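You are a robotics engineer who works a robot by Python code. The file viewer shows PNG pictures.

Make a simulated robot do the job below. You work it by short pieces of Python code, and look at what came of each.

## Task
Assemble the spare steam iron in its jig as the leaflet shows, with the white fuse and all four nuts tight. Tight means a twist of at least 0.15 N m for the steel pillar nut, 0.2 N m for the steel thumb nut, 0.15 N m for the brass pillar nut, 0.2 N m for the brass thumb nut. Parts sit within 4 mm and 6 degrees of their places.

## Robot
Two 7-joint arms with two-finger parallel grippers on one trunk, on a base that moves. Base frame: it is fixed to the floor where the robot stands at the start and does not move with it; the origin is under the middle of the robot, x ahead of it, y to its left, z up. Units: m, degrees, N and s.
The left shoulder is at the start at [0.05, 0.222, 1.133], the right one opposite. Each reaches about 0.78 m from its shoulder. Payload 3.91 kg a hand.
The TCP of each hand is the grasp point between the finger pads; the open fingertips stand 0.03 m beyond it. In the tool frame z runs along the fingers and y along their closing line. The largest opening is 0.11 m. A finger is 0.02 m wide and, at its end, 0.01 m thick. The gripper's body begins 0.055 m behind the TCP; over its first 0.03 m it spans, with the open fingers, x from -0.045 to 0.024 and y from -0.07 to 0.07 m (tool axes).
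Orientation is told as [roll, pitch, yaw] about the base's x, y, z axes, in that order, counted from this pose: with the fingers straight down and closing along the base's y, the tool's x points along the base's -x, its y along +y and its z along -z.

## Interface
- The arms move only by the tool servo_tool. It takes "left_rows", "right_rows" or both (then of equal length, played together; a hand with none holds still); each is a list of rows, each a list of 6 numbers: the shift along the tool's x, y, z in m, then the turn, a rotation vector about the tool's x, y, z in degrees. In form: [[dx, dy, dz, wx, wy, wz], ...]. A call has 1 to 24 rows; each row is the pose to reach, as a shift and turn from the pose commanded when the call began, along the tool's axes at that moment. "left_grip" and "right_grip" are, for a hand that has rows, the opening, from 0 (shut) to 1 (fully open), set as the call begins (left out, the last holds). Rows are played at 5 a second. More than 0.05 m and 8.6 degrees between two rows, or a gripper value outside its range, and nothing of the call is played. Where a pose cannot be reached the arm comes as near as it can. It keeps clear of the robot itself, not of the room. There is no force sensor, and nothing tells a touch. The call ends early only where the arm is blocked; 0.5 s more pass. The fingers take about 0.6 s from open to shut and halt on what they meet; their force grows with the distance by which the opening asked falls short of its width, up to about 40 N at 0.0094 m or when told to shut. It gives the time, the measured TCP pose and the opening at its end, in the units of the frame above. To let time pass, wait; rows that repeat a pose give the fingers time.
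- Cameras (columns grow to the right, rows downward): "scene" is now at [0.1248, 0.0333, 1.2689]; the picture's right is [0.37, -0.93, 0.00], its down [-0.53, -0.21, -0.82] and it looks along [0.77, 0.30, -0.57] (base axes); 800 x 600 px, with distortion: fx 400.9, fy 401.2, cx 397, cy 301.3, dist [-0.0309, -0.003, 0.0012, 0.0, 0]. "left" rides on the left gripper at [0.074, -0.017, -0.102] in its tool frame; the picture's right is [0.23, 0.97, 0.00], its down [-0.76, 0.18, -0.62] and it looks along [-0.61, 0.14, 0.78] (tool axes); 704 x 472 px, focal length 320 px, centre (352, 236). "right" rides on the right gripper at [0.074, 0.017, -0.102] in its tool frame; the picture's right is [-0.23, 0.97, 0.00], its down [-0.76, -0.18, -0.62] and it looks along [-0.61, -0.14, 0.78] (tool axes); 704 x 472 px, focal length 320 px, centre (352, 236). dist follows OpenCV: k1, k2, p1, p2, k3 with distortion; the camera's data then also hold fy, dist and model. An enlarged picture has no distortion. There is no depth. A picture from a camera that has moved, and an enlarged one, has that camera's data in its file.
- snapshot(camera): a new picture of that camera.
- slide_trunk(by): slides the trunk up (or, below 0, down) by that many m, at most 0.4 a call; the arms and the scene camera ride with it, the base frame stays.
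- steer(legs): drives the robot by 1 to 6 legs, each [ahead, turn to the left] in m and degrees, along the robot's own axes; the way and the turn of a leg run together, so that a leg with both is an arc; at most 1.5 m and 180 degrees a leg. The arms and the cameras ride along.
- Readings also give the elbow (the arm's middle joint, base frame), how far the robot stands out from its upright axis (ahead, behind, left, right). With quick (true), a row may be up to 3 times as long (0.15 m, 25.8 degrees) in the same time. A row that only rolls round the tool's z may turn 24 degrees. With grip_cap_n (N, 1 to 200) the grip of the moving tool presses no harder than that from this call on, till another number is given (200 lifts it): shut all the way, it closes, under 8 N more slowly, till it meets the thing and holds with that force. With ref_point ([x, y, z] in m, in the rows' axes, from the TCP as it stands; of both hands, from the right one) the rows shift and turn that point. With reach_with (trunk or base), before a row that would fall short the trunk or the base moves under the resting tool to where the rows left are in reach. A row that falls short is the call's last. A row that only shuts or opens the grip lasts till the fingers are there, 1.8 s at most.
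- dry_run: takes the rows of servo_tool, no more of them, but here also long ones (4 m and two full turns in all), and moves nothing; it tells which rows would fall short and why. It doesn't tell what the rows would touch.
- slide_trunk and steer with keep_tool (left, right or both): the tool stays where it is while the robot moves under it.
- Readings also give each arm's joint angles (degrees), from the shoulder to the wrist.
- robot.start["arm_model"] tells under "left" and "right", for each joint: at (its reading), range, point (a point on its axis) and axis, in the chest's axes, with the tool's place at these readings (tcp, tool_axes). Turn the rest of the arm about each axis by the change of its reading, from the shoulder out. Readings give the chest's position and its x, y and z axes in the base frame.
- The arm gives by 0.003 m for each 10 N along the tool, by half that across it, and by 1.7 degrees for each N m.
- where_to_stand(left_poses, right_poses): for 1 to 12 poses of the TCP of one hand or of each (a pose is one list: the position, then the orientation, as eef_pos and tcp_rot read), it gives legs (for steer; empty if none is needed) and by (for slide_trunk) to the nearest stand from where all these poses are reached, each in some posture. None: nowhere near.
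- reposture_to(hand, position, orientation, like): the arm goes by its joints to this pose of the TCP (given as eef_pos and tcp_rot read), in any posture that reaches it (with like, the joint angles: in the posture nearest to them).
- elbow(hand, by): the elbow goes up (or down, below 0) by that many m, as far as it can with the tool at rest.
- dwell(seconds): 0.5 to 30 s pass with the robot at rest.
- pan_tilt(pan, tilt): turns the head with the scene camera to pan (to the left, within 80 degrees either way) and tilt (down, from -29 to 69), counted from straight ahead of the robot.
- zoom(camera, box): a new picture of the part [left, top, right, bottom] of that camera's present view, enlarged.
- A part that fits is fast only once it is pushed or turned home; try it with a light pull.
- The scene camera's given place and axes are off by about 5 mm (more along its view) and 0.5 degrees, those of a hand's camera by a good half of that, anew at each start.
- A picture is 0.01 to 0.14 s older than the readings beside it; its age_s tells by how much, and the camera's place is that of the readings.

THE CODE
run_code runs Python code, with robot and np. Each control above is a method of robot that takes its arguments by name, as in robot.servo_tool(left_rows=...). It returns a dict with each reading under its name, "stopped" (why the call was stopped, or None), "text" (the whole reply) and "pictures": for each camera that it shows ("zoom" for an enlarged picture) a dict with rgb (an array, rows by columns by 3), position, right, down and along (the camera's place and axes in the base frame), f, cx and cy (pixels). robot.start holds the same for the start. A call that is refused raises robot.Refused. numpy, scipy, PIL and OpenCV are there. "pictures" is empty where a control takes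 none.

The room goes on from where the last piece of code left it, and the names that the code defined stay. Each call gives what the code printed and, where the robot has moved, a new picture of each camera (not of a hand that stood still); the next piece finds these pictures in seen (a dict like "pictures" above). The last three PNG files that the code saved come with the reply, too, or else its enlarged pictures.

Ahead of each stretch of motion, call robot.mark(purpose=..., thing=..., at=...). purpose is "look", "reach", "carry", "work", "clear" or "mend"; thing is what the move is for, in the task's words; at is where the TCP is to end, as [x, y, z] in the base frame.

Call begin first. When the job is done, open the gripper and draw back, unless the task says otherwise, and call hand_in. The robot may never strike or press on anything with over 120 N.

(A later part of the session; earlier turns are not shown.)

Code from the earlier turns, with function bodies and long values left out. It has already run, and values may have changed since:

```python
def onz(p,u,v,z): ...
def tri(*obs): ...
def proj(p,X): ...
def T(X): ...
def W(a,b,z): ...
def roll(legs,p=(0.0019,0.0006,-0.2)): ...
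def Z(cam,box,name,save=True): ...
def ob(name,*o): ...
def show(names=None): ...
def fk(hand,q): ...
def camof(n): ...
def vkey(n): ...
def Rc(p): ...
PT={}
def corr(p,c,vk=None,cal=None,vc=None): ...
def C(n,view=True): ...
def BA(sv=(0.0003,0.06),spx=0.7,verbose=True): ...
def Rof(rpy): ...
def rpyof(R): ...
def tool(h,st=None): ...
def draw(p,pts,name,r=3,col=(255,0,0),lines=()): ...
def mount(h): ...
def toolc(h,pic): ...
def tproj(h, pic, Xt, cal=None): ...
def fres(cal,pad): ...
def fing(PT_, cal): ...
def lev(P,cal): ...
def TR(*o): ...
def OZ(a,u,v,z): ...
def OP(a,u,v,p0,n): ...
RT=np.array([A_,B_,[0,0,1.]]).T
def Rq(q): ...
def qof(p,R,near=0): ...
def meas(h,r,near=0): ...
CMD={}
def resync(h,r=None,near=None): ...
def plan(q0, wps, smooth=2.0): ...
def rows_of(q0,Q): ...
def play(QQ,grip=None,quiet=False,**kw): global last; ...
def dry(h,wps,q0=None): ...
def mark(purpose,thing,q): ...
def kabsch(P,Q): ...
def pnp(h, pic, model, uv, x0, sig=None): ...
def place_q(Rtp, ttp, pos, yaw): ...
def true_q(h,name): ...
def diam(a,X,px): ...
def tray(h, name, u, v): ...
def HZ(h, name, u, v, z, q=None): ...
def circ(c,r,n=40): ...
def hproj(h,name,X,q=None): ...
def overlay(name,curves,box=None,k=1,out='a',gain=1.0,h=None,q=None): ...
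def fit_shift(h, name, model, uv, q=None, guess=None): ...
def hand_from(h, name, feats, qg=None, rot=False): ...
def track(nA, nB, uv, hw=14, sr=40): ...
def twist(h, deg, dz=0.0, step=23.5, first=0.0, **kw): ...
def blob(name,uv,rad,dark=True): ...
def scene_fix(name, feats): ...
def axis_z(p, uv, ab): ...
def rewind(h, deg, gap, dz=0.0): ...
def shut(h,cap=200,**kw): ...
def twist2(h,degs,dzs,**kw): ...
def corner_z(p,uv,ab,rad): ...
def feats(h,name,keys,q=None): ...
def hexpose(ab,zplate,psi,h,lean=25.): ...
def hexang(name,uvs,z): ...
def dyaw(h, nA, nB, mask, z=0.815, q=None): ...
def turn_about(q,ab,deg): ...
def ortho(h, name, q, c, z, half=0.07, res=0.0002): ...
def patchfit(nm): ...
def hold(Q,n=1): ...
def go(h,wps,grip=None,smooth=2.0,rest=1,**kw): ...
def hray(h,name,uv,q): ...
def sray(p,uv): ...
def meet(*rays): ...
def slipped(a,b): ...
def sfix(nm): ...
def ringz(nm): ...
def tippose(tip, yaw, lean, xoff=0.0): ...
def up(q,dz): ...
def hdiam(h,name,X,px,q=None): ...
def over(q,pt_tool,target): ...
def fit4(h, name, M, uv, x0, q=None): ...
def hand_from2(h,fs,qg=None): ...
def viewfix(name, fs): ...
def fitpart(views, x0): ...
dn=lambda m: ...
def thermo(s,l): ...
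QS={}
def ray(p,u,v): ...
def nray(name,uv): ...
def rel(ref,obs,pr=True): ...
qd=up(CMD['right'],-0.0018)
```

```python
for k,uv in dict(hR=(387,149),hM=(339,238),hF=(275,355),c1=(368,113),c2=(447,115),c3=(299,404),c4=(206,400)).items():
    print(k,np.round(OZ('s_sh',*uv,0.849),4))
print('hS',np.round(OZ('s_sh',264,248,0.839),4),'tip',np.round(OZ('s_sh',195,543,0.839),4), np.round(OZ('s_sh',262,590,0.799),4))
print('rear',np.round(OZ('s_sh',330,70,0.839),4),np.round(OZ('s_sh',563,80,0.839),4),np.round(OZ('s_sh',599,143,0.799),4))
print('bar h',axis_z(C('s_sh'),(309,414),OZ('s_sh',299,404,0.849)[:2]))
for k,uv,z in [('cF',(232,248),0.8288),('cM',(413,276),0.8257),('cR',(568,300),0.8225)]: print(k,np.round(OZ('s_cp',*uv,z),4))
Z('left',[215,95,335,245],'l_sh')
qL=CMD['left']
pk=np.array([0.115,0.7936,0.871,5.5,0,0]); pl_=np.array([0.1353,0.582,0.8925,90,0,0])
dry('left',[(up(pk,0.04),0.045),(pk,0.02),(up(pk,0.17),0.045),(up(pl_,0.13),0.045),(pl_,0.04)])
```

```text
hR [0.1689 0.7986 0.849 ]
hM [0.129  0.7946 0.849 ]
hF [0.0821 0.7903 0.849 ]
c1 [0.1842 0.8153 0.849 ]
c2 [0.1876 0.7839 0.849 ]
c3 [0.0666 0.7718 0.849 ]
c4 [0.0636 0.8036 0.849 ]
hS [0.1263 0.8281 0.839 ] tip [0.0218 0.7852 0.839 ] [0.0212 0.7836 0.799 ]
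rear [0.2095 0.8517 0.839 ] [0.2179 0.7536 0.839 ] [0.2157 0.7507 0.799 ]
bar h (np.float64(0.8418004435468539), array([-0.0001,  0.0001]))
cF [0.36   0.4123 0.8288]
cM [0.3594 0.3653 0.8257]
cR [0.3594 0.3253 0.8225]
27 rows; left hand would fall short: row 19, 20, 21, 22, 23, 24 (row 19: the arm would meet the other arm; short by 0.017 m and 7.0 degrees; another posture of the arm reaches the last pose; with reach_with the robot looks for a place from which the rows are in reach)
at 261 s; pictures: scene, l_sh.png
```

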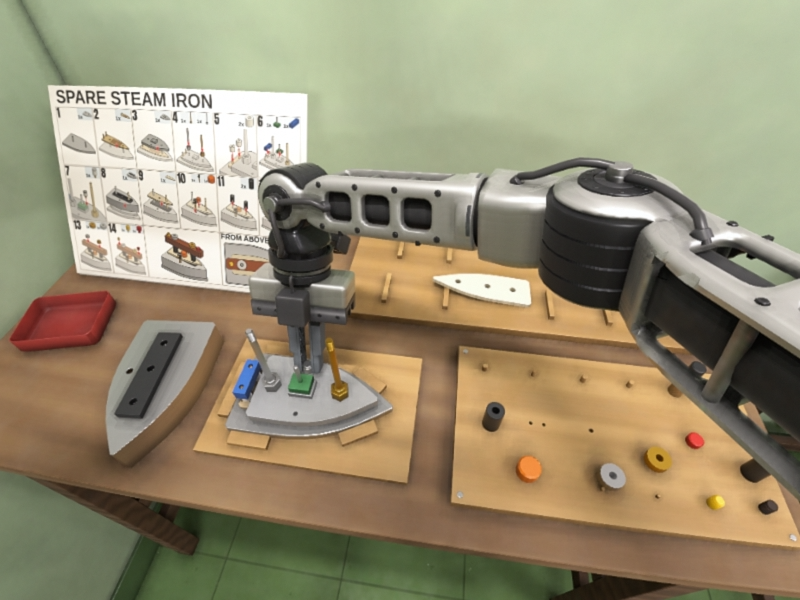

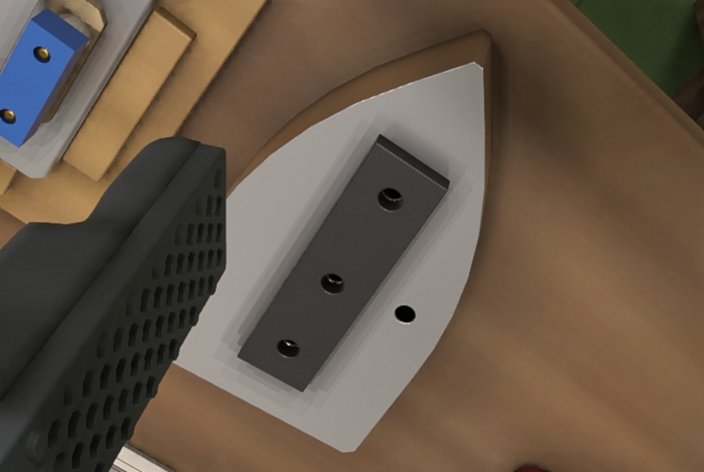

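```python
for k,us,ul in [('hS',(264,248),(405,314)),('hR',(387,149),(288,348)),('hM',(339,238),(332,283)),('hF',(275,355),(391,199)),('c3',(299,404),(377,142)),('c4',(206,400),(447,190)),('c1',(368,113),(303,391)),('c2',(447,115),(238,357)),('tip',(195,543),(478,65)),('c3b',(309,414),(381,135))]:
    print(k,meet(sray(C('s_sh'),us),sray(C('l_sh'),ul)))
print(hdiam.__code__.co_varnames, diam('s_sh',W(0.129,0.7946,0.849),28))
```

```text
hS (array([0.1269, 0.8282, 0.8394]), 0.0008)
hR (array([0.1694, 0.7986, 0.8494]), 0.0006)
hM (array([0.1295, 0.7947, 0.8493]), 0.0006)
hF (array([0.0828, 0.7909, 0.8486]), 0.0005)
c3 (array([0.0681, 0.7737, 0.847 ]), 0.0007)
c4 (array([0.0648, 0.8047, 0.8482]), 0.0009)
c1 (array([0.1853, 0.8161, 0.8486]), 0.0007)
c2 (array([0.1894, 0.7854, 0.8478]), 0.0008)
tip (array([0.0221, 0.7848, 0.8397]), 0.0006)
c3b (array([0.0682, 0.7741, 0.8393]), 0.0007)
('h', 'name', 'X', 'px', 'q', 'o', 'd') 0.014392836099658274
at 261 s; pictures: none, as the robot has not moved
```

```python
for uv in [(178,290),(300,323),(380,343),(460,360),(560,378),(665,392)]: print('near',np.round(OZ('s_cp',*uv,0.8288-(uv[0]-232)/336*0.0063),4))
for uv in [(200,206),(320,201),(420,208),(500,219),(580,231),(655,241)]: print('far',np.round(OZ('s_cp',*uv,0.8288-(uv[0]-232)/336*0.0063),4))
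q0=CMD['right'].copy()
qo=q0.copy(); qo[0]+=0.035; qo[2]+=0.085; qo[1]-=0.01
mark('clear','white fuse',qo)
go('right',[(up(q0,0.004),0.004)],rest=0,smooth=0.5)
q1=up(q0,0.006); q2=up(q0,0.025); q2[0]+=0.005
go('right',[(q1,0.002),(q2,0.015),(qo,0.035)],grip=0.022,rest=0,grip_cap_n=200)
Z('scene',[270,335,350,395],'s_f6')
```

```text
near [0.3419 0.4253 0.8298]
near [0.3368 0.3941 0.8275]
near [0.3341 0.3738 0.826 ]
near [0.3325 0.3537 0.8245]
near [0.3315 0.3287 0.8226]
near [0.3323 0.3025 0.8207]
far [0.3739 0.4213 0.8294]
far [0.3826 0.3898 0.8272]
far [0.3856 0.3632 0.8253]
far [0.3859 0.342  0.8238]
far [0.3858 0.3209 0.8223]
far [0.3862 0.3011 0.8209]
t=261.3 right cmd [   0.1726    0.5973    0.8684 -180.       20.        0.    ] err mm [ 2.3 -2.1  0.2] deg [-0.22  0.1  -0.17] gap 0.0111 j [78.4, -6.5, -95.3, 55.2, -77.9, 85.9, 72.6]
t=263.4 right cmd [   0.2076    0.5873    0.9494 -180.       20.        0.    ] err mm [ 2.7 -0.8 -1.5] deg [-0.2  -0.   -0.07] gap 0.0218 j [86.4, -5.7, -90.9, 51.1, -73.7, 94.5, 69.4]
at 263 s; pictures: scene, right, s_f6.png
```

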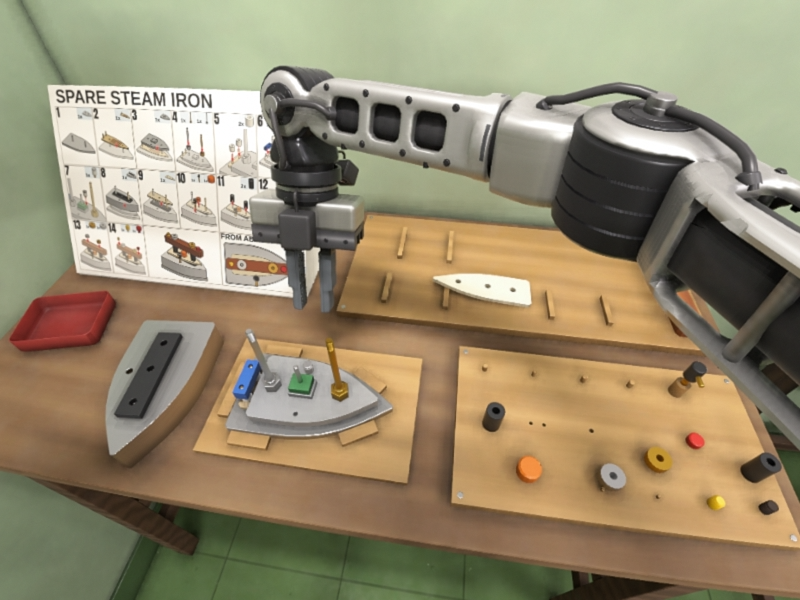

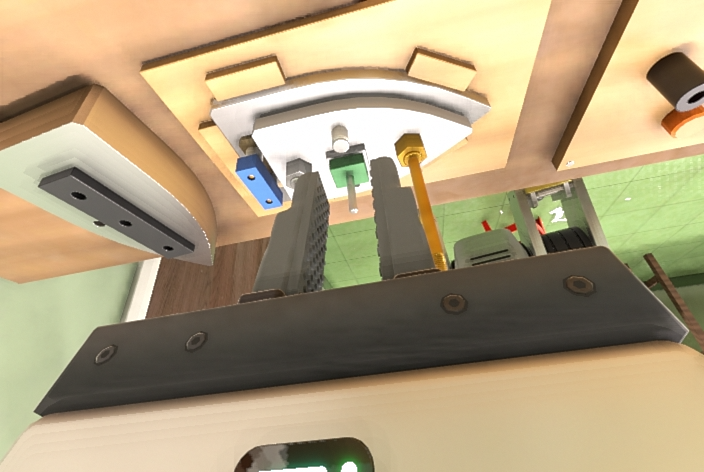

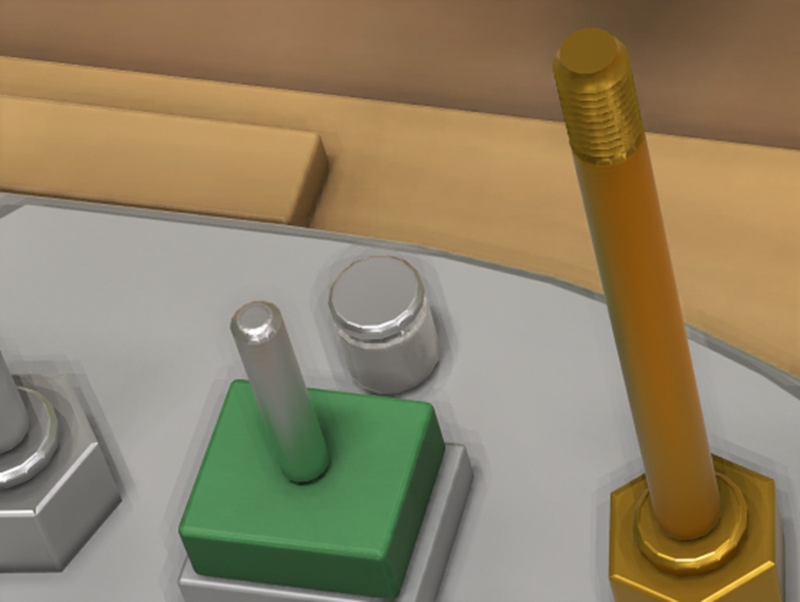

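```python
Z('scene',[230,315,350,405],'s_p0')
Z('left',[0,20,170,150],'l_p0')
Z('right',[240,100,480,290],'r_p0'); QS['r_p0']=CMD['right'].copy()
```

```text
at 263 s; pictures: s_p0.png, l_p0.png, r_p0.png
```

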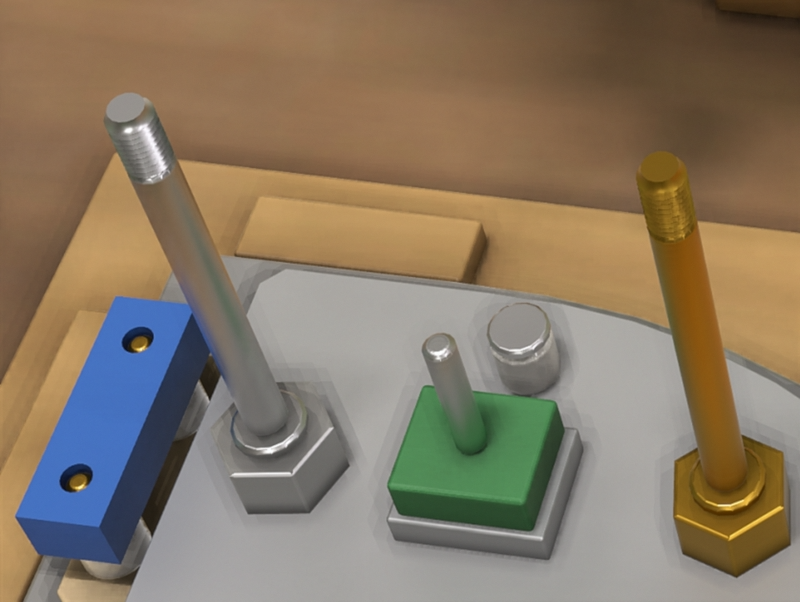

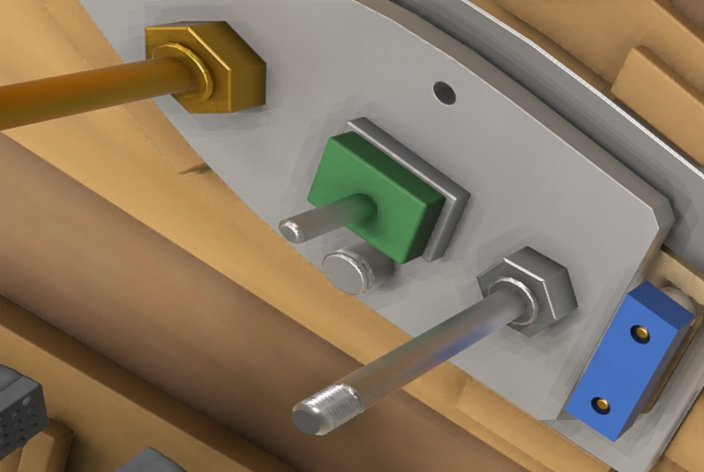

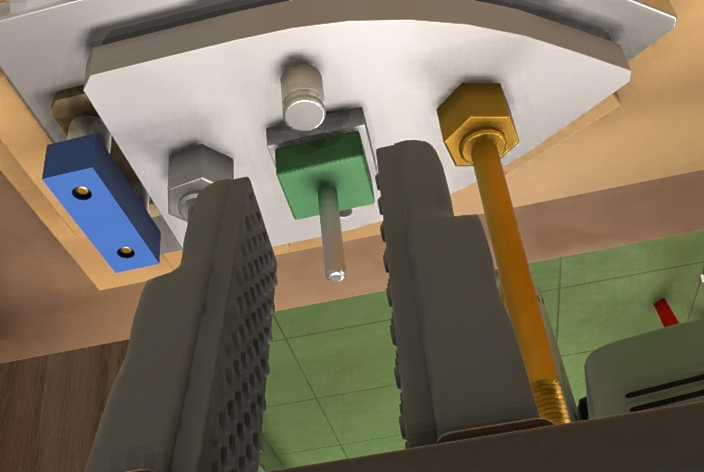

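```python
print('R top',meet(sray(C('s_p0'),(127,107)),sray(C('l_p0'),(306,421))), axis_z(C('s_p0'),(127,107),(0.1354,0.636)))
print('F top',axis_z(C('s_p0'),(660,166),(0.1353,0.5492)))
print('spindle',meet(sray(C('s_p0'),(438,344)),sray(C('l_p0'),(289,232)),nray('r_p0',(336,276))))
print('fuse',meet(sray(C('s_p0'),(518,327)),sray(C('l_p0'),(342,274)),nray('r_p0',(305,114))))
ax=np.array([0.1694-0.0826,0.7986-0.7905]); ax/=np.linalg.norm(ax); yawS=np.degrees(np.arctan2(ax[1],ax[0])); print(yawS)
hM=np.array([0.1293,0.7947]); c=hM-ax*0.0135
pk=np.array([c[0],c[1],0.8705,yawS,0,0])
qLh=up(pk,0.022)
nb=-4.2
tipc=np.array([0.3592,0.354,0.8249])+0.012*np.array([0,np.sin(np.radians(nb)),1])
qRh=np.array([*(tipc+0.03*np.array([0,np.sin(np.radians(nb)),np.cos(np.radians(nb))])),-270,0,nb])
wl=[(up(pk,0.09),0.04),(qLh,0.02)]
wr=[(np.array([0.27,0.52,0.965,-205,13,-1]),0.045),(up(qRh,0.05),0.045),(qRh,0.02)]
dry('left',wl);dry('right',wr)
QL=plan(CMD['left'],wl);QR=plan(CMD['right'],wr);print(len(QL),len(QR))
```

```text
R top (array([0.1361, 0.6357, 0.9476]), 0.0009) (np.float64(0.9467559827027462), array([ 0.0002, -0.0003]))
F top (np.float64(0.9475604617717915), array([ 0.0003, -0.0006]))
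spindle (array([0.1347, 0.5959, 0.8897]), 0.0012)
fuse (array([0.1616, 0.5958, 0.8543]), 0.0013)
5.331286361527545
11 rows; every row is in reach
16 rows; every row is in reach
11 16
at 263 s; pictures: scene
```

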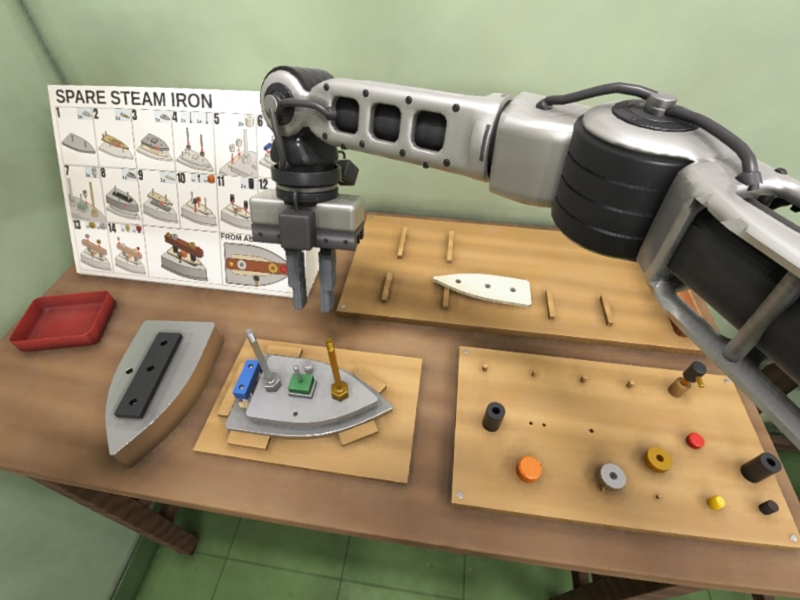

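```python
QL2=np.vstack([np.repeat(CMD['left'][None],len(QR)-len(QL),0),QL])
mark('reach','cover (left hand) and cream plate (right hand)',qLh)
r=play({'left':hold(QL2),'right':hold(QR)},grip={'left':0.05,'right':0.075})
Z('left',[230,60,490,300],'l_s1'); QS['l_s1']=CMD['left'].copy()
Z('right',[200,60,500,300],'r_c1'); QS['r_c1']=CMD['right'].copy()
Z('scene',[70,300,270,470],'s_s1')
```

```text
t=267.0 left cmd [0.1159 0.7934 0.8925 5.3313 0.     0.    ] err mm [0.6 0.8 0.4] deg [ 0.07 -0.1  -0.01] gap 0.0494 j [-57.5, 129.3, 31.2, 109.9, 100.5, -53.6, 38.6]
t=267.0 right cmd [   0.3592    0.3509    0.8668 -270.        0.       -4.2   ] err mm [ 0.5 -2.8 -2.5] deg [-0.19  0.19 -0.  ] gap 0.0755 j [83.4, 30.9, -99.7, 67.4, -87.2, 72.7, 138.3]
at 267 s; pictures: scene, right, left, l_s1.png, r_c1.png, s_s1.png
```

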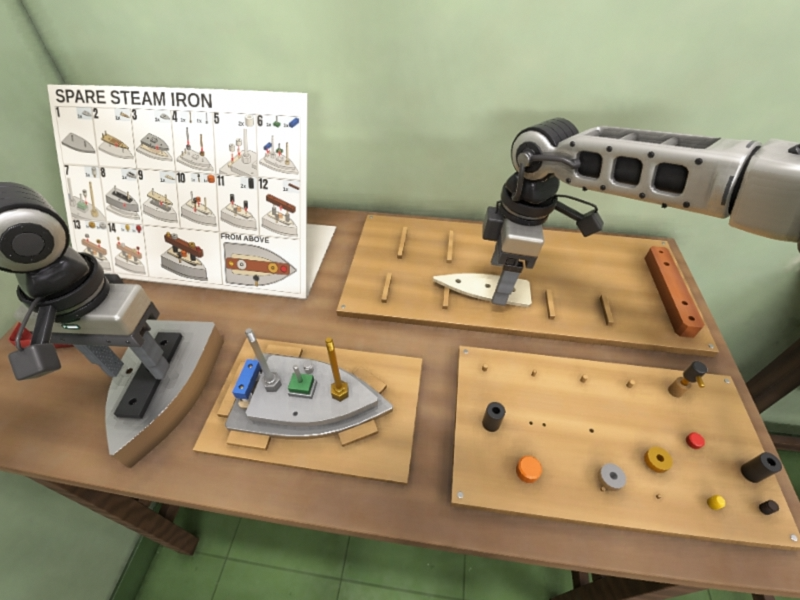

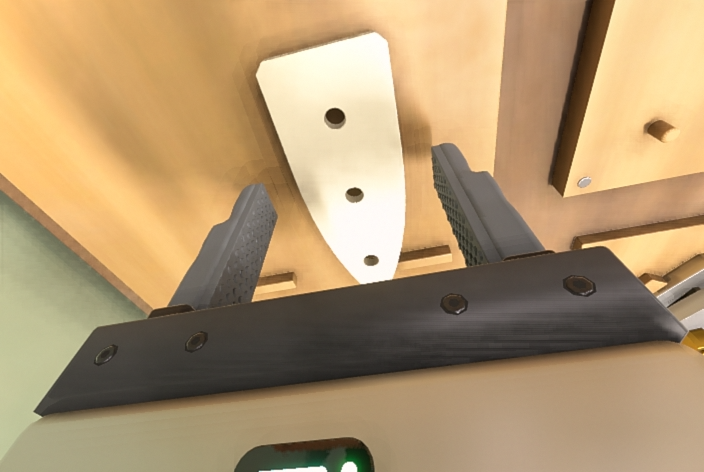

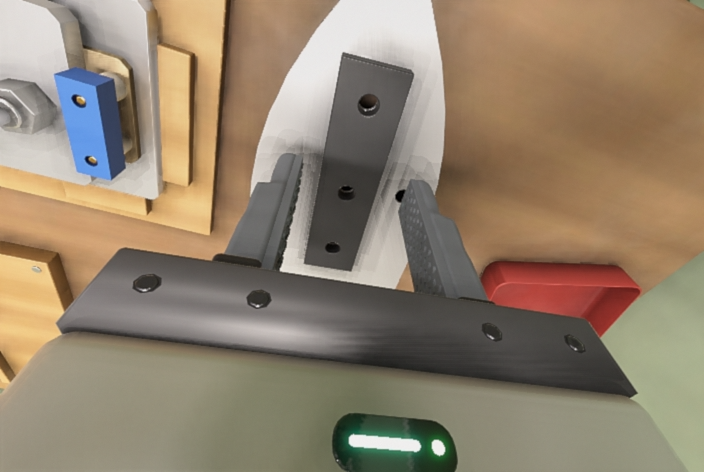

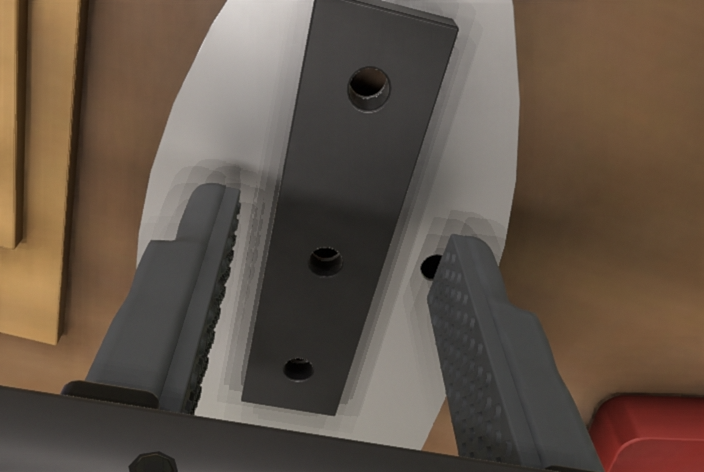

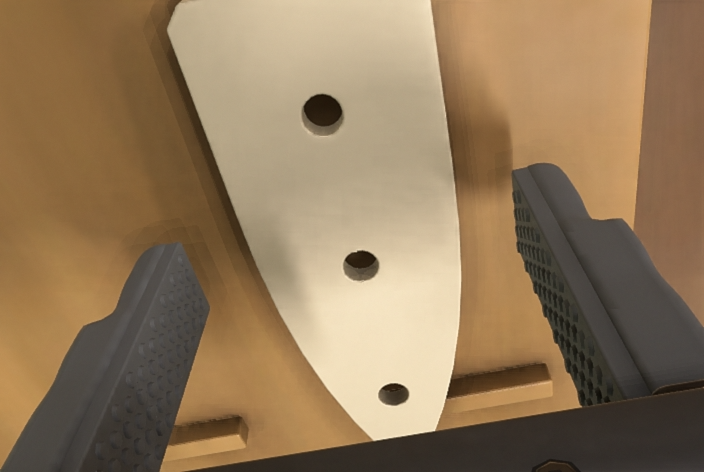

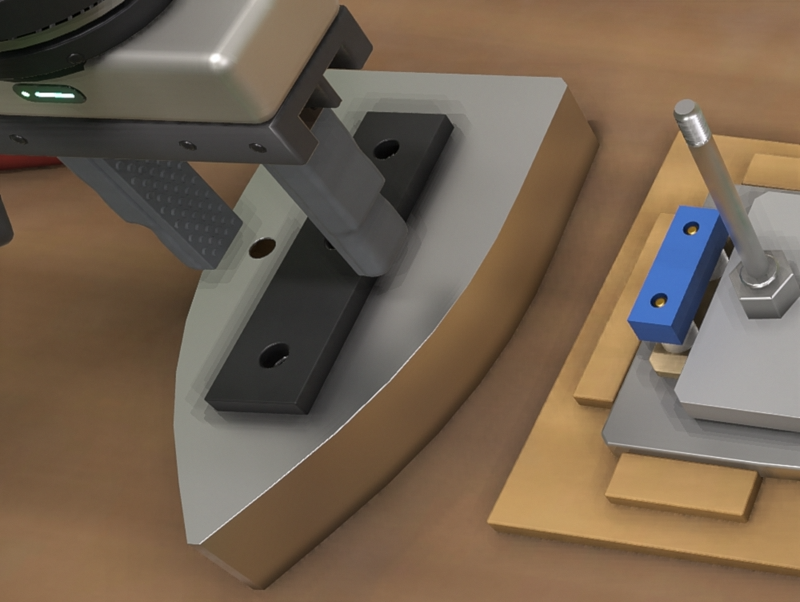

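```python
from scipy.optimize import least_squares
from scipy.spatial.transform import Rotation as Rot
def rigid(obs,dof='xyzw',c=None,pr=True,prior=None):
    # obs: (name, model point in table frame, uv); returns (x, fn) moving the model onto the rays
    M=np.array([o[1] for o in obs],float); c=M.mean(0) if c is None else np.array(c,float)
    rays=[nray(o[0],o[2]) for o in obs]
    idx=['xyzuvw'.index(k) for k in dof]
    def tf(x,P):
        f=np.zeros(6); f[idx]=x
        return (Rot.from_rotvec(np.radians(f[3:])).apply(np.atleast_2d(P)-c)+c+f[:3]*1e-3)
    def res(x):
        P=tf(x,M); out=[]
        for p_,(o,d) in zip(P,rays):
            d=d/np.linalg.norm(d); v=p_-o; out+=list((v-d*(v@d))*1e3)
        return np.array(out)
    s=least_squares(res,np.zeros(len(idx)))
    if pr: print(dict(zip(dof,np.round(s.x,2).tolist())),'res',np.round(np.linalg.norm(s.fun.reshape(-1,3),axis=1),2))
    return s.x,(lambda P: tf(s.x,P).squeeze())
e1=np.array([ax[0],ax[1],0]); e2=np.array([-ax[1],ax[0],0])
SH={'M':np.array([0.1293,0.7947,0.8487])}; SH['R']=SH['M']+0.040*e1; SH['F']=SH['M']-0.0468*e1
for k,uv in [('F',(369,89)),('M',(325,261)),('R',(299,369))]: print(k,np.round(HZ('left','l_s1',*uv,0.8487),4),np.round(SH[k],4))
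for k,uv in [('c1',(335,415)),('c2',(242,401)),('c4',(458,29))]: print(k,np.round(HZ('left','l_s1',*uv,0.8487),4))
rigid([('l_s1',SH['F'],(369,89)),('l_s1',SH['M'],(325,261)),('l_s1',SH['R'],(299,369))],c=SH['M'])
CP={'F':T(PT['c_hF']),'M':T(PT['c_hM']),'R':T(PT['c_hR'])}
rigid([('r_c1',CP['R'],(322,115)),('r_c1',CP['M'],(361,265)),('r_c1',CP['F'],(394,394))],c=CP['M'])
print(hdiam('left','l_s1',SH['F'],44),hdiam('right','r_c1',CP['R'],41))
```

```text
F [0.082  0.7895 0.8487] [0.0827 0.7904 0.8487]
M [0.1287 0.7936 0.8487] [0.1293 0.7947 0.8487]
R [0.1687 0.7976 0.8487] [0.1691 0.7984 0.8487]
c1 [0.1845 0.8147 0.8487]
c2 [0.1877 0.7836 0.8487]
c4 [0.0641 0.8036 0.8487]
{'x': -0.85, 'y': -1.01, 'z': 0.45, 'w': 0.0} res [0.08 0.18 0.1 ]
{'x': -0.18, 'y': 1.7, 'z': 0.95, 'w': 0.22} res [0.1  0.2  0.11]
0.01016798085225021 0.009158806196381219
at 267 s; pictures: none, as the robot has not moved
```

```python
pk2=pk.copy(); pk2[:3]+=np.array([-0.0007,-0.0009,0.0005])
mark('reach','cover',pk2)
r=go('left',[(pk2,0.009)],grip=0.042,rest=1)
r=shut('left',40)
Z('left',[230,60,490,300],'l_s2'); QS['l_s2']=CMD['left'].copy()
Z('scene',[70,300,270,470],'s_s2')
```

```text
t=268.3 left cmd [0.1152 0.7925 0.871  5.3313 0.     0.    ] err mm [-0.7  0.4  1.1] deg [0.17 0.1  0.01] gap 0.0412 j [-60.9, 130.4, 30.6, 108.9, 98.7, -50.6, 39.8]
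t=268.9 left cmd [0.1152 0.7925 0.871  5.3313 0.     0.    ] err mm [-0.6  0.1  1.2] deg [0.17 0.1  0.01] gap 0.0314 j [-60.9, 130.5, 30.6, 108.9, 98.6, -50.6, 40.0]
at 269 s; pictures: scene, left, l_s2.png, s_s2.png
```

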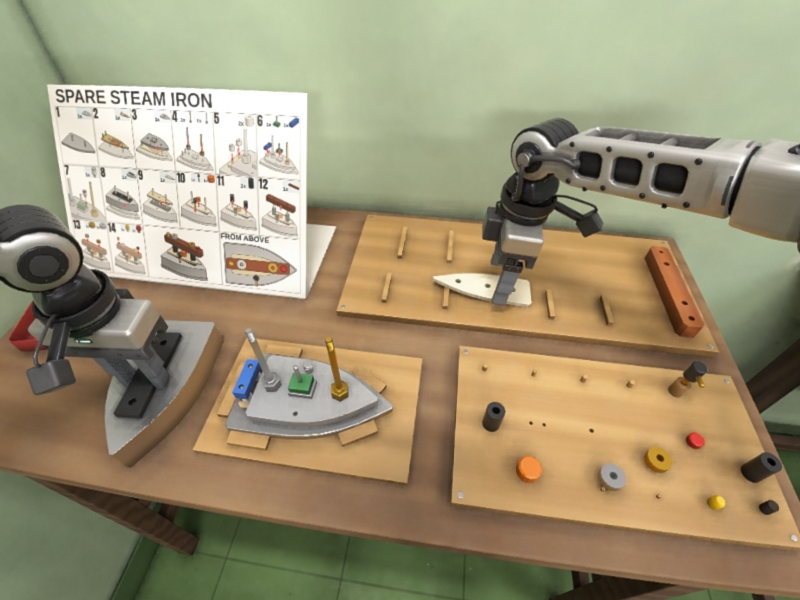

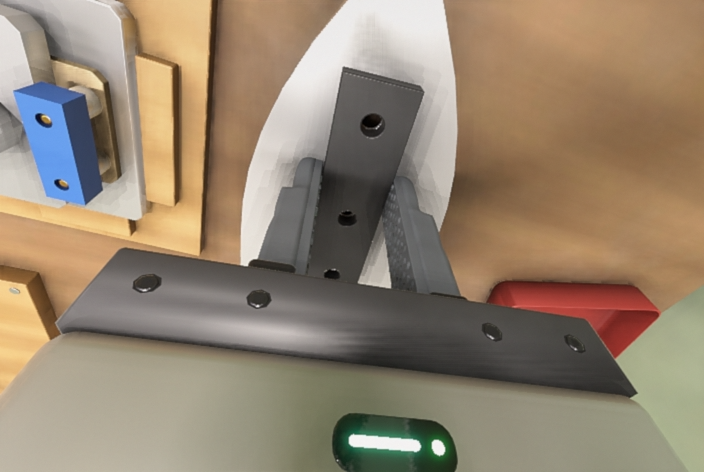

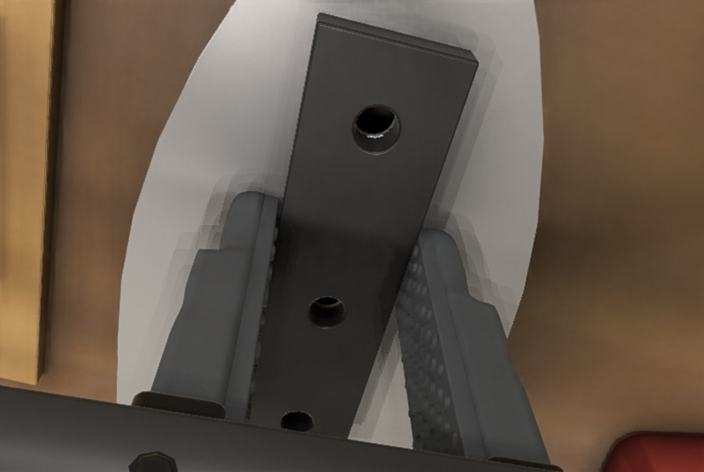

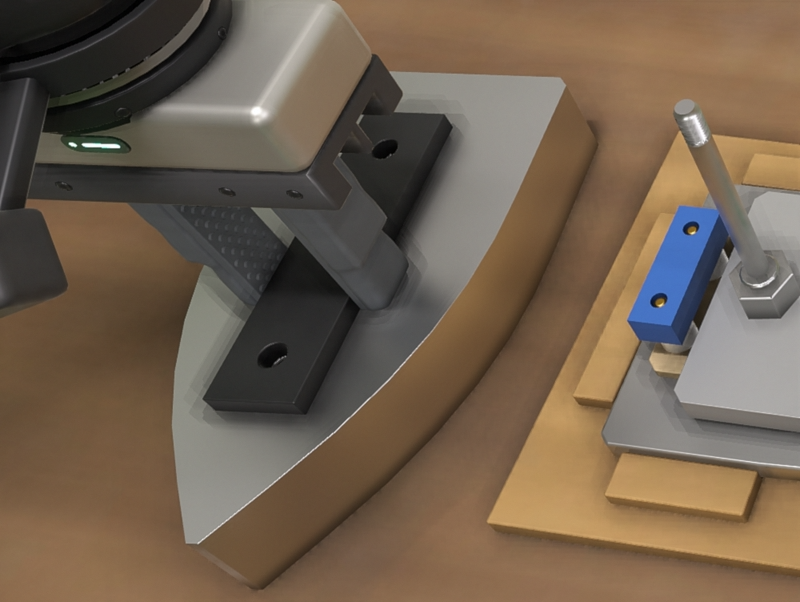

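```python
x_,tf=rigid([('l_s2',SH['F'],(377,129)),('l_s2',SH['M'],(327,312)),('l_s2',SH['R'],(297,423))],c=SH['M'])
qg=CMD['left'].copy(); Rg=Rq(qg)
SHt={k:Rg.T@(tf(v)-qg[:3]) for k,v in SH.items()}; print({k:np.round(v*1e3,1) for k,v in SHt.items()})
pF=np.array([0.1355,0.5490]); pR=np.array([0.1357,0.6358])
def align(q,PF,PR,tF,tR,z):
    q=q.copy()
    for _ in range(3):
        R=Rq(q); d=(R@(PR-PF))[:2]; dt=tR-tF
        q[3]+=(np.degrees(np.arctan2(dt[1],dt[0])-np.arctan2(d[1],d[0]))+180)%360-180
        R=Rq(q); m=q[:3]+R@((PF+PR)/2)
        q[:2]+=(tF+tR)/2-m[:2]; q[2]+=z-m[2]
    return q
qh=align(np.array([0.135,0.58,0.98,90,0,0]),SHt['F'],SHt['R'],pF,pR,0.966); print(qh)
q1=up(qg,0.015); q2=up(qg,0.08); q2[3]+=12
q3=np.array([0.122,0.765,1.036,52,0,0]); q4=up(qh,1.038-qh[2]); q4[1]+=0.02; q4[3]-=2
wps=[(q1,0.008),(q2,0.03),(q3,0.04),(q4,0.04),(up(qh,0.035),0.02),(qh,0.012)]
Q=plan(qg,wps); print(np.round(Q,3))
dry('left',wps)
```

```text
{'x': -0.55, 'y': -1.05, 'z': 1.29, 'w': -0.22} res [0.02 0.04 0.03]
{'M': array([-13.6,  -0.2,  21. ]), 'R': array([-53.6,  -0.3,  21. ]), 'F': array([33.2,  0. , 21. ])}
[ 0.1355  0.5822  0.987  90.0839  0.      0.    ]
[[ 0.115  0.793  0.873  5.331  0.     0.   ]
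 [ 0.115  0.793  0.879  5.363  0.     0.   ]
 [ 0.115  0.793  0.894  7.085  0.     0.   ]
 [ 0.115  0.793  0.919 11.407  0.     0.   ]
 [ 0.116  0.791  0.946 17.507  0.     0.   ]
 [ 0.117  0.787  0.969 24.856  0.     0.   ]
 [ 0.118  0.78   0.989 32.988  0.     0.   ]
 [ 0.12   0.774  1.009 41.131  0.     0.   ]
 [ 0.122  0.763  1.027 49.273  0.     0.   ]
 [ 0.124  0.739  1.036 57.416  0.     0.   ]
 [ 0.127  0.704  1.037 65.559  0.     0.   ]
 [ 0.13   0.667  1.037 73.701  0.     0.   ]
 [ 0.133  0.631  1.037 81.712  0.     0.   ]
 [ 0.135  0.602  1.033 87.389  0.     0.   ]
 [ 0.135  0.587  1.023 89.629  0.     0.   ]
 [ 0.135  0.582  1.011 90.079  0.     0.   ]
 [ 0.135  0.582  0.999 90.084  0.     0.   ]
 [ 0.135  0.582  0.99  90.084  0.     0.   ]
 [ 0.135  0.582  0.987 90.084  0.     0.   ]]
19 rows; left hand would fall short: row 15, 16, 17, 18, 19 (row 15: joint 1, 2 at its end (1 is at the shoulder); short by 0.013 m and 1.0 degrees; another posture of the arm reaches the last pose; with reach_with the robot looks for a place from which the rows are in reach)
at 269 s; pictures: scene
```

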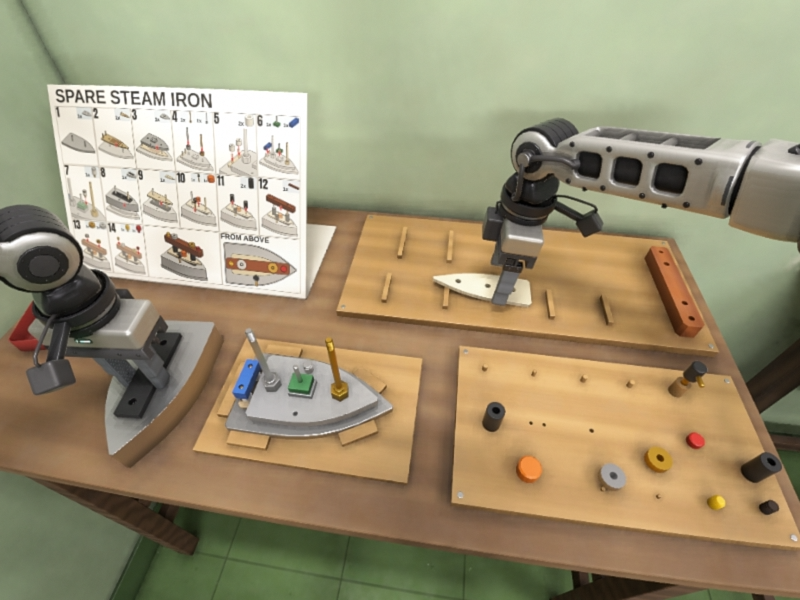

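```python
am=robot.start['arm_model']['left']
print(am if not isinstance(am,dict) else {k:v for k,v in am.items()})
print({k:v for k,v in r.items() if k not in('pictures','text')})
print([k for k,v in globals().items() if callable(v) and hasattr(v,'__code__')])
```

```text
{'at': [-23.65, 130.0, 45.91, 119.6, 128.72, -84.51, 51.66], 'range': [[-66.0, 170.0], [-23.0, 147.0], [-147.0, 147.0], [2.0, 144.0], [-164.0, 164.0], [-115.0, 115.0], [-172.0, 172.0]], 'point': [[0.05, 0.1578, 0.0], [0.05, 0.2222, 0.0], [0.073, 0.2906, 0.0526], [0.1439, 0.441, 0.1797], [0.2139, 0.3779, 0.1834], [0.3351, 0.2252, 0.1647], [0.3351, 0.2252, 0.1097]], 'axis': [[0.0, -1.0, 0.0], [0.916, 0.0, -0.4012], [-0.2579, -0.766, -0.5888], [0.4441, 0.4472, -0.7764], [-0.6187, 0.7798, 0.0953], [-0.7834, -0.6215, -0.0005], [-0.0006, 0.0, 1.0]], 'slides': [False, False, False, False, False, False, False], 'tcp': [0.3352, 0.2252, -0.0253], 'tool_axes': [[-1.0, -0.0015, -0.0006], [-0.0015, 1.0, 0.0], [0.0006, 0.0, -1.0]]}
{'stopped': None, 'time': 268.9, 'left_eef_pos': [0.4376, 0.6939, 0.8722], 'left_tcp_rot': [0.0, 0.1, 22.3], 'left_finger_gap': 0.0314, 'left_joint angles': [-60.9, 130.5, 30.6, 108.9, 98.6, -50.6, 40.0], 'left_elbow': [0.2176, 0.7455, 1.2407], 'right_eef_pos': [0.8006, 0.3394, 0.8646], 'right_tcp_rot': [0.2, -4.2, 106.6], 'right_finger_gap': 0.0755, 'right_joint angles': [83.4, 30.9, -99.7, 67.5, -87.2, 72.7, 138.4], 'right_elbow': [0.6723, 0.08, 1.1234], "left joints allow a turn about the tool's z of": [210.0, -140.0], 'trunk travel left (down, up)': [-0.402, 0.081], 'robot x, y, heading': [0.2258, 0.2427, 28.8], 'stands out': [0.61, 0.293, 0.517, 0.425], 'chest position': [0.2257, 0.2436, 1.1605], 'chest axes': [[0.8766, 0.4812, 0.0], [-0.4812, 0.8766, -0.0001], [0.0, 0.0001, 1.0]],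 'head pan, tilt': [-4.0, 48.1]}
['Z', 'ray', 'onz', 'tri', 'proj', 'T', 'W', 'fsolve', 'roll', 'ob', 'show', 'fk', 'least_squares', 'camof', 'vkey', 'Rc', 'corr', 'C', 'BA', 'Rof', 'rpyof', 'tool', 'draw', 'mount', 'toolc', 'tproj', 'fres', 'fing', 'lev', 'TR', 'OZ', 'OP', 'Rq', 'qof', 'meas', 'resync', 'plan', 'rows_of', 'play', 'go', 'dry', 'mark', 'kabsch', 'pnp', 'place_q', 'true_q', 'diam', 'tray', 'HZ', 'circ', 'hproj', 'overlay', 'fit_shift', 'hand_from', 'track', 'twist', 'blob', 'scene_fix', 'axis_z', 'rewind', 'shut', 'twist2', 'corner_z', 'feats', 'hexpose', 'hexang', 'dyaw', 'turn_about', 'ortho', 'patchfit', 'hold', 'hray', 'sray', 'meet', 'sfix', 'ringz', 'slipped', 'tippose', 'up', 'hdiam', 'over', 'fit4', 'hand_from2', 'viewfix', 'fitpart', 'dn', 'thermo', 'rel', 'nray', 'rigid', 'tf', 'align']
at 269 s; pictures: none, as the robot has not moved
```

```python
def fkj(h,j,cp=None,ca=None):
    am=robot.start['arm_model'][h]; cp=np.array(CH[0] if cp is None else cp); ca=np.array(CH[1] if ca is None else ca).T
    R=np.eye(3);t=np.zeros(3);pts=[]
    for k in range(7):
        a_=np.array(am['axis'][k]);a_/=np.linalg.norm(a_);p_=np.array(am['point'][k])
        pts.append(R@p_+t)
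        Rk=Rot.from_rotvec(a_*np.radians(j[k]-am['at'][k])).as_matrix()
        t=R@(p_-Rk@p_)+t; R=R@Rk
    P=cp+ca@(R@np.array(am['tcp'])+t); Rt=ca@R@np.array(am['tool_axes']).T
    return T(P),RT.T@Rt,[T(cp+ca@p_) for p_ in pts]
CH=(r['chest position'],r['chest axes'])
P_,R_,pts=fkj('left',r['left_joint angles']); print(P_,np.round(R_-Rq(CMD['left']),3),np.round(pts,3))
def ikj(h,q,j0,fix,val,cp=None):
    def res(x):
        P_,R_,_=fkj(h,x,cp)
        return np.r_[(P_-q[:3])*1e3,np.degrees(Rot.from_matrix(R_@Rq(q).T).as_rotvec())*3,(x[fix]-val)]
    s=least_squares(res,j0); return s.x,s.cost
for nm,qq in [('pick',qg),('high',q4),('hover',qh),('down',up(qh,-0.095))]:
    j=np.array(r['left_joint angles'],float); print(nm)
    for v in [20,30,40,50,60,70,80,90,100,110]:
        j,c_=ikj('left',qq,j,2,v); print('  ',np.round(j),round(c_,2),np.round(fkj('left',j)[2][3],3))
```

```text
[0.1148 0.7934 0.8724] [[ 0.    -0.003 -0.001]
 [-0.003 -0.     0.001]
 [ 0.001  0.001  0.   ]] [[-0.202  0.588  1.16 ]
 [-0.216  0.651  1.16 ]
 [-0.18   0.727  1.189]
 [-0.081  0.904  1.243]
 [-0.01   0.879  1.187]
 [ 0.115  0.793  1.062]
 [ 0.115  0.793  1.007]]
pick
   [-56. 139.  20. 109. 107. -41.  37.] 0.0 [-0.06   0.879  1.274]
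   [-61. 131.  30. 109.  99. -50.  40.] 0.0 [-0.079  0.902  1.244]
   [-67. 126.  40. 109.  94. -57.  41.] 0.0 [-0.093  0.916  1.218]
   [-74. 122.  50. 109.  90. -62.  41.] 0.0 [-0.104  0.925  1.194]
   [-82. 119.  60. 109.  86. -67.  41.] 0.0 [-0.112  0.93   1.174]
   [-90. 117.  70. 109.  84. -71.  40.] 0.0 [-0.119  0.933  1.155]
   [-98. 116.  80. 109.  81. -75.  40.] 0.0 [-0.125  0.934  1.137]
   [-106.  116.   90.  109.   79.  -79.   39.] 0.0 [-0.13   0.933  1.12 ]
   [-114.  116.  100.  109.   76.  -83.   38.] 0.0 [-0.134  0.932  1.103]
   [-122.  117.  110.  109.   74.  -86.   37.] 0.0 [-0.138  0.929  1.085]
high
   [-24. 185.  20. 112. 175. -44. 100.] 0.0 [-0.073  0.645  1.423]
   [-30. 173.  30. 112. 152. -48. 119.] 0.0 [-0.062  0.711  1.409]
   [-37. 163.  40. 112. 136. -55. 132.] 0.0 [-0.049  0.762  1.382]
   [-45. 156.  50. 112. 125. -63. 140.] 0.0 [-0.038  0.799  1.349]
   [-53. 151.  60. 112. 117. -71. 145.] 0.0 [-0.028  0.824  1.314]
   [-61. 147.  70. 112. 111. -78. 149.] 0.0 [-0.019  0.841  1.279]
   [-70. 145.  80. 112. 106. -85. 151.] 0.0 [-0.011  0.85   1.245]
   [-79. 145.  90. 112. 101. -93. 153.] 0.0 [-0.004  0.854  1.211]
   [ -87.  145.  100.  112.   97. -100.  154.] 0.0 [0.003 0.853 1.176]
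   [ -96.  147.  110.  112.   92. -107.  155.] 0.0 [0.009 0.846 1.141]
hover
   [-30. 192.  20. 113. 179. -35. 102.] 0.0 [-0.042  0.619  1.401]
   [-37. 178.  30. 113. 149. -39. 127.] 0.0 [-0.028  0.69   1.389]
   [-44. 167.  40. 113. 130. -48. 141.] 0.0 [-0.016  0.746  1.36 ]
   [-52. 160.  50. 113. 118. -57. 149.] 0.0 [-0.006  0.786  1.325]
   [-61. 154.  60. 113. 110. -66. 154.] 0.0 [0.001 0.813 1.287]
   [-69. 151.  70. 113. 103. -75. 156.] 0.0 [0.006 0.83  1.249]
   [-78. 149.  80. 113.  98. -83. 158.] 0.0 [0.009 0.84  1.211]
   [-87. 148.  90. 113.  93. -90. 159.] 0.0 [0.012 0.843 1.174]
   [-96. 149. 100. 113.  88. -98. 159.] 0.0 [0.013 0.84  1.136]
   [-105.  151.  110.  113.   83. -106.  158.] 0.0 [0.013 0.832 1.098]
down
   [-48. 191.  20. 111. 159. -22. 119.] 0.0 [0.021 0.637 1.341]
   [-54. 178.  30. 111. 126. -32. 145.] 0.0 [0.03  0.704 1.321]
   [-61. 168.  40. 111. 109. -43. 155.] 0.0 [0.033 0.756 1.288]
   [-69. 160.  50. 111. 100. -54. 159.] 0.0 [0.031 0.792 1.25 ]
   [-77. 155.  60. 111.  93. -63. 160.] 0.0 [0.027 0.817 1.211]
   [-86. 151.  70. 111.  87. -72. 160.] 0.0 [0.021 0.831 1.173]
   [-95. 149.  80. 111.  82. -80. 159.] 0.0 [0.014 0.839 1.135]
   [-103.  148.   90.  111.   77.  -87.  157.] 0.0 [0.007 0.84  1.099]
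   [-112.  149.  100.  111.   72.  -95.  155.] 0.0 [-0.002  0.835  1.064]
   [-121.  151.  110.  111.   66. -102.  152.] 0.0 [-0.012  0.824  1.028]
at 269 s; pictures: none, as the robot has not moved
```

```python
rng=np.array(robot.start['arm_model']['left']['range'])
def margin(j): return np.min(np.minimum(j-rng[:,0],rng[:,1]-j))
def chest(turn,dz,fw=0):
    ca=np.array(CH[1]); Rz=Rot.from_euler('z',turn,degrees=True).as_matrix()
    ca2=(Rz@ca.T).T; return np.array(CH[0])+np.array([0,0,dz])+fw*ca2[0],ca2
CH0=CH
def best(qq,j0):
    j=np.array(j0,float);b=(-99,None)
    for v in range(20,100,8):
        j,c_=ikj('left',qq,j,2,v)
        if c_<0.5 and margin(j)>b[0]: b=(margin(j),j.copy())
    return b
j0=r['left_joint angles']
for turn in (0,-8,-15,-22):
  for dz in (0,-0.08,-0.16):
    CH=CH0; CH=chest(turn,dz)
    out=[best(qq,j0) for qq in (qg,q4,qh,up(qh,-0.095))]
    print(turn,dz,[round(o[0]) for o in out],np.round(out[3][1]) if out[3][1] is not None else None)
CH=CH0
# other branch
for nm,qq in [('high',q4),('hover',qh),('down',up(qh,-0.095))]:
    j=np.array([100,30,-110,112,105,-80,150.]); print(nm)
    for v in [-130,-120,-110,-100,-90]:
        j,c_=ikj('left',qq,j,2,v); print('  ',np.round(j),round(c_,2),np.round(fkj('left',j)[2][3],3))
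```

```text
0 0 [8, 0, -4, -11] [-77. 155.  60. 111.  93. -63. 160.]
0 -0.08 [17, 0, -2, -4] [-70. 151.  68. 113. 102. -73. 157.]
0 -0.16 [22, -2, -3, -3] [-64. 150.  76. 110. 111. -82. 154.]
-8 0 [15, 8, 5, -5] [-65. 152.  44. 118.  96. -51. 165.]
-8 -0.08 [25, 10, 6, 3] [-63. 142.  60. 120. 102. -69. 161.]
-8 -0.16 [26, 8, 7, 7] [-56. 140.  68. 118. 113. -79. 157.]
-15 0 [24, 17, 9, 2] [-59. 145.  36. 124.  94. -48. 169.]
-15 -0.08 [20, 19, 13, 8] [-50. 139.  44. 127. 106. -60. 162.]
-15 -0.16 [13, 14, 14, 12] [-48. 132.  60. 124. 114. -78. 160.]
-22 0 [19, 12, 10, -1] [-66. 127.  44. 130.  84. -61. 173.]
-22 -0.08 [14, 19, 15, 9] [-37. 137.  28. 133. 108. -54. 163.]
-22 -0.16 [6, 18, 17, 14] [-27. 132.  36. 130. 120. -69. 157.]
high
   [ 135.   24. -130.  112.  125.  -63.  140.] 0.0 [-0.038  0.799  1.349]
   [ 127.   29. -120.  112.  117.  -71.  145.] 0.0 [-0.028  0.824  1.314]
   [ 119.   33. -110.  112.  111.  -78.  149.] 0.0 [-0.019  0.841  1.279]
   [ 110.   35. -100.  112.  106.  -85.  151.] 0.0 [-0.011  0.85   1.245]
   [101.  35. -90. 112. 101. -93. 153.] 0.0 [-0.004  0.854  1.211]
hover
   [ 128.   20. -130.  113.  118.  -57.  149.] 0.0 [-0.006  0.786  1.325]
   [ 119.   26. -120.  113.  110.  -66.  154.] 0.0 [0.001 0.813 1.287]
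   [ 111.   29. -110.  113.  103.  -75.  156.] 0.0 [0.006 0.83  1.249]
   [ 102.   31. -100.  113.   98.  -83.  158.] 0.0 [0.009 0.84  1.211]
   [ 93.  32. -90. 113.  93. -90. 159.] 0.0 [0.012 0.843 1.174]
down
   [ 111.   20. -130.  111.  100.  -54.  159.] 0.0 [0.031 0.792 1.25 ]
   [ 103.   25. -120.  111.   93.  -63.  160.] 0.0 [0.027 0.817 1.211]
   [  94.   29. -110.  111.   87.  -72.  160.] 0.0 [0.021 0.831 1.173]
   [  85.   31. -100.  111.   82.  -80.  159.] 0.0 [0.014 0.839 1.135]
   [ 77.  32. -90. 111.  77. -87. 157.] 0.0 [0.007 0.84  1.099]
at 269 s; pictures: none, as the robot has not moved
```

```python
def sim(qa,qb,va,vb):
    ja=np.array(j0,float)
    ja,_=ikj('left',qa,ja,2,va)
    jb=np.array([120,40,-120,110,110,-70,qb[3]+50.]); jb,c_=ikj('left',qb,jb,2,vb)
    print(np.round(ja),np.round(jb),c_)
    for s in np.linspace(0,1,11):
        P_,R_,pts=fkj('left',ja+(jb-ja)*s)
        print('  ',np.round(P_,3),'tilt',round(np.degrees(np.arccos(-R_[2,2]))),'elbow',np.round(pts[3],2))
qa=up(qg,0.17); qa[3]=25
qb=up(qh,1.07-qh[2])
sim(qa,qb,45,-120)
qb2=qa.copy(); qb2[3]=60; qb2[1]=0.76
sim(qa,qb2,45,-120)
```

```text
[-43. 122.  45. 110. 111. -80.  54.] [ 133.   25. -120.  109.  125.  -72.  146.] 8.356648088721356e-19
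code156:8: RuntimeWarning: invalid value encountered in arccos
  print('  ',np.round(P_,3),'tilt',round(np.degrees(np.arccos(-R_[2,2]))),'elbow',np.round(pts[3],2))
Traceback (most recent call last):
  File "code156", line 11, in <module>
    sim(qa,qb,45,-120)
    ~~~^^^^^^^^^^^^^^^
  File "code156", line 8, in sim
    print('  ',np.round(P_,3),'tilt',round(np.degrees(np.arccos(-R_[2,2]))),'elbow',np.round(pts[3],2))
                                     ~~~~~^^^^^^^^^^^^^^^^^^^^^^^^^^^^^^^^^
ValueError: cannot convert float NaN to integer
at 269 s; pictures: none, as the robot has not moved
```

```python
def sim(qa,qb,va,vb):
    ja=np.array(j0,float)
    ja,_=ikj('left',qa,ja,2,va)
    jb=np.array([120,40,-120,110,110,-70,qb[3]+50.]); jb,c_=ikj('left',qb,jb,2,vb)
    print(np.round(ja),np.round(jb),c_)
    for s in np.linspace(0,1,11):
        P_,R_,pts=fkj('left',ja+(jb-ja)*s)
        print('  ',np.round(P_,3),'tilt',round(np.degrees(np.arccos(np.clip(-R_[2,2],-1,1)))),'elbow',np.round(pts[3],2))
sim(qa,qb,45,-120)
sim(qa,qb2,45,-120)
```

```text
[-43. 122.  45. 110. 111. -80.  54.] [ 133.   25. -120.  109.  125.  -72.  146.] 8.356648088721356e-19
   [0.115 0.793 1.041] tilt 0 elbow [-0.14  0.92  1.28]
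   [0.089 0.847 1.052] tilt 6 elbow [-0.2   0.93  1.26]
   [0.07  0.867 1.044] tilt 15 elbow [-0.25  0.94  1.23]
   [0.071 0.854 1.028] tilt 26 elbow [-0.26  0.94  1.18]
   [0.091 0.812 1.018] tilt 36 elbow [-0.24  0.95  1.13]
   [0.117 0.749 1.023] tilt 44 elbow [-0.2   0.94  1.1 ]
   [0.135 0.677 1.039] tilt 47 elbow [-0.14  0.93  1.1 ]
   [0.139 0.612 1.056] tilt 43 elbow [-0.08  0.92  1.13]
   [0.132 0.567 1.063] tilt 33 elbow [-0.04  0.89  1.19]
   [0.128 0.556 1.063] tilt 18 elbow [-0.02  0.85  1.26]
   [0.135 0.582 1.07 ] tilt 0 elbow [-0.03  0.8   1.34]
Traceback (most recent call last):
  File "code157", line 10, in <module>
    sim(qa,qb2,45,-120)
           ^^^
NameError: name 'qb2' is not defined
at 269 s; pictures: none, as the robot has not moved
```

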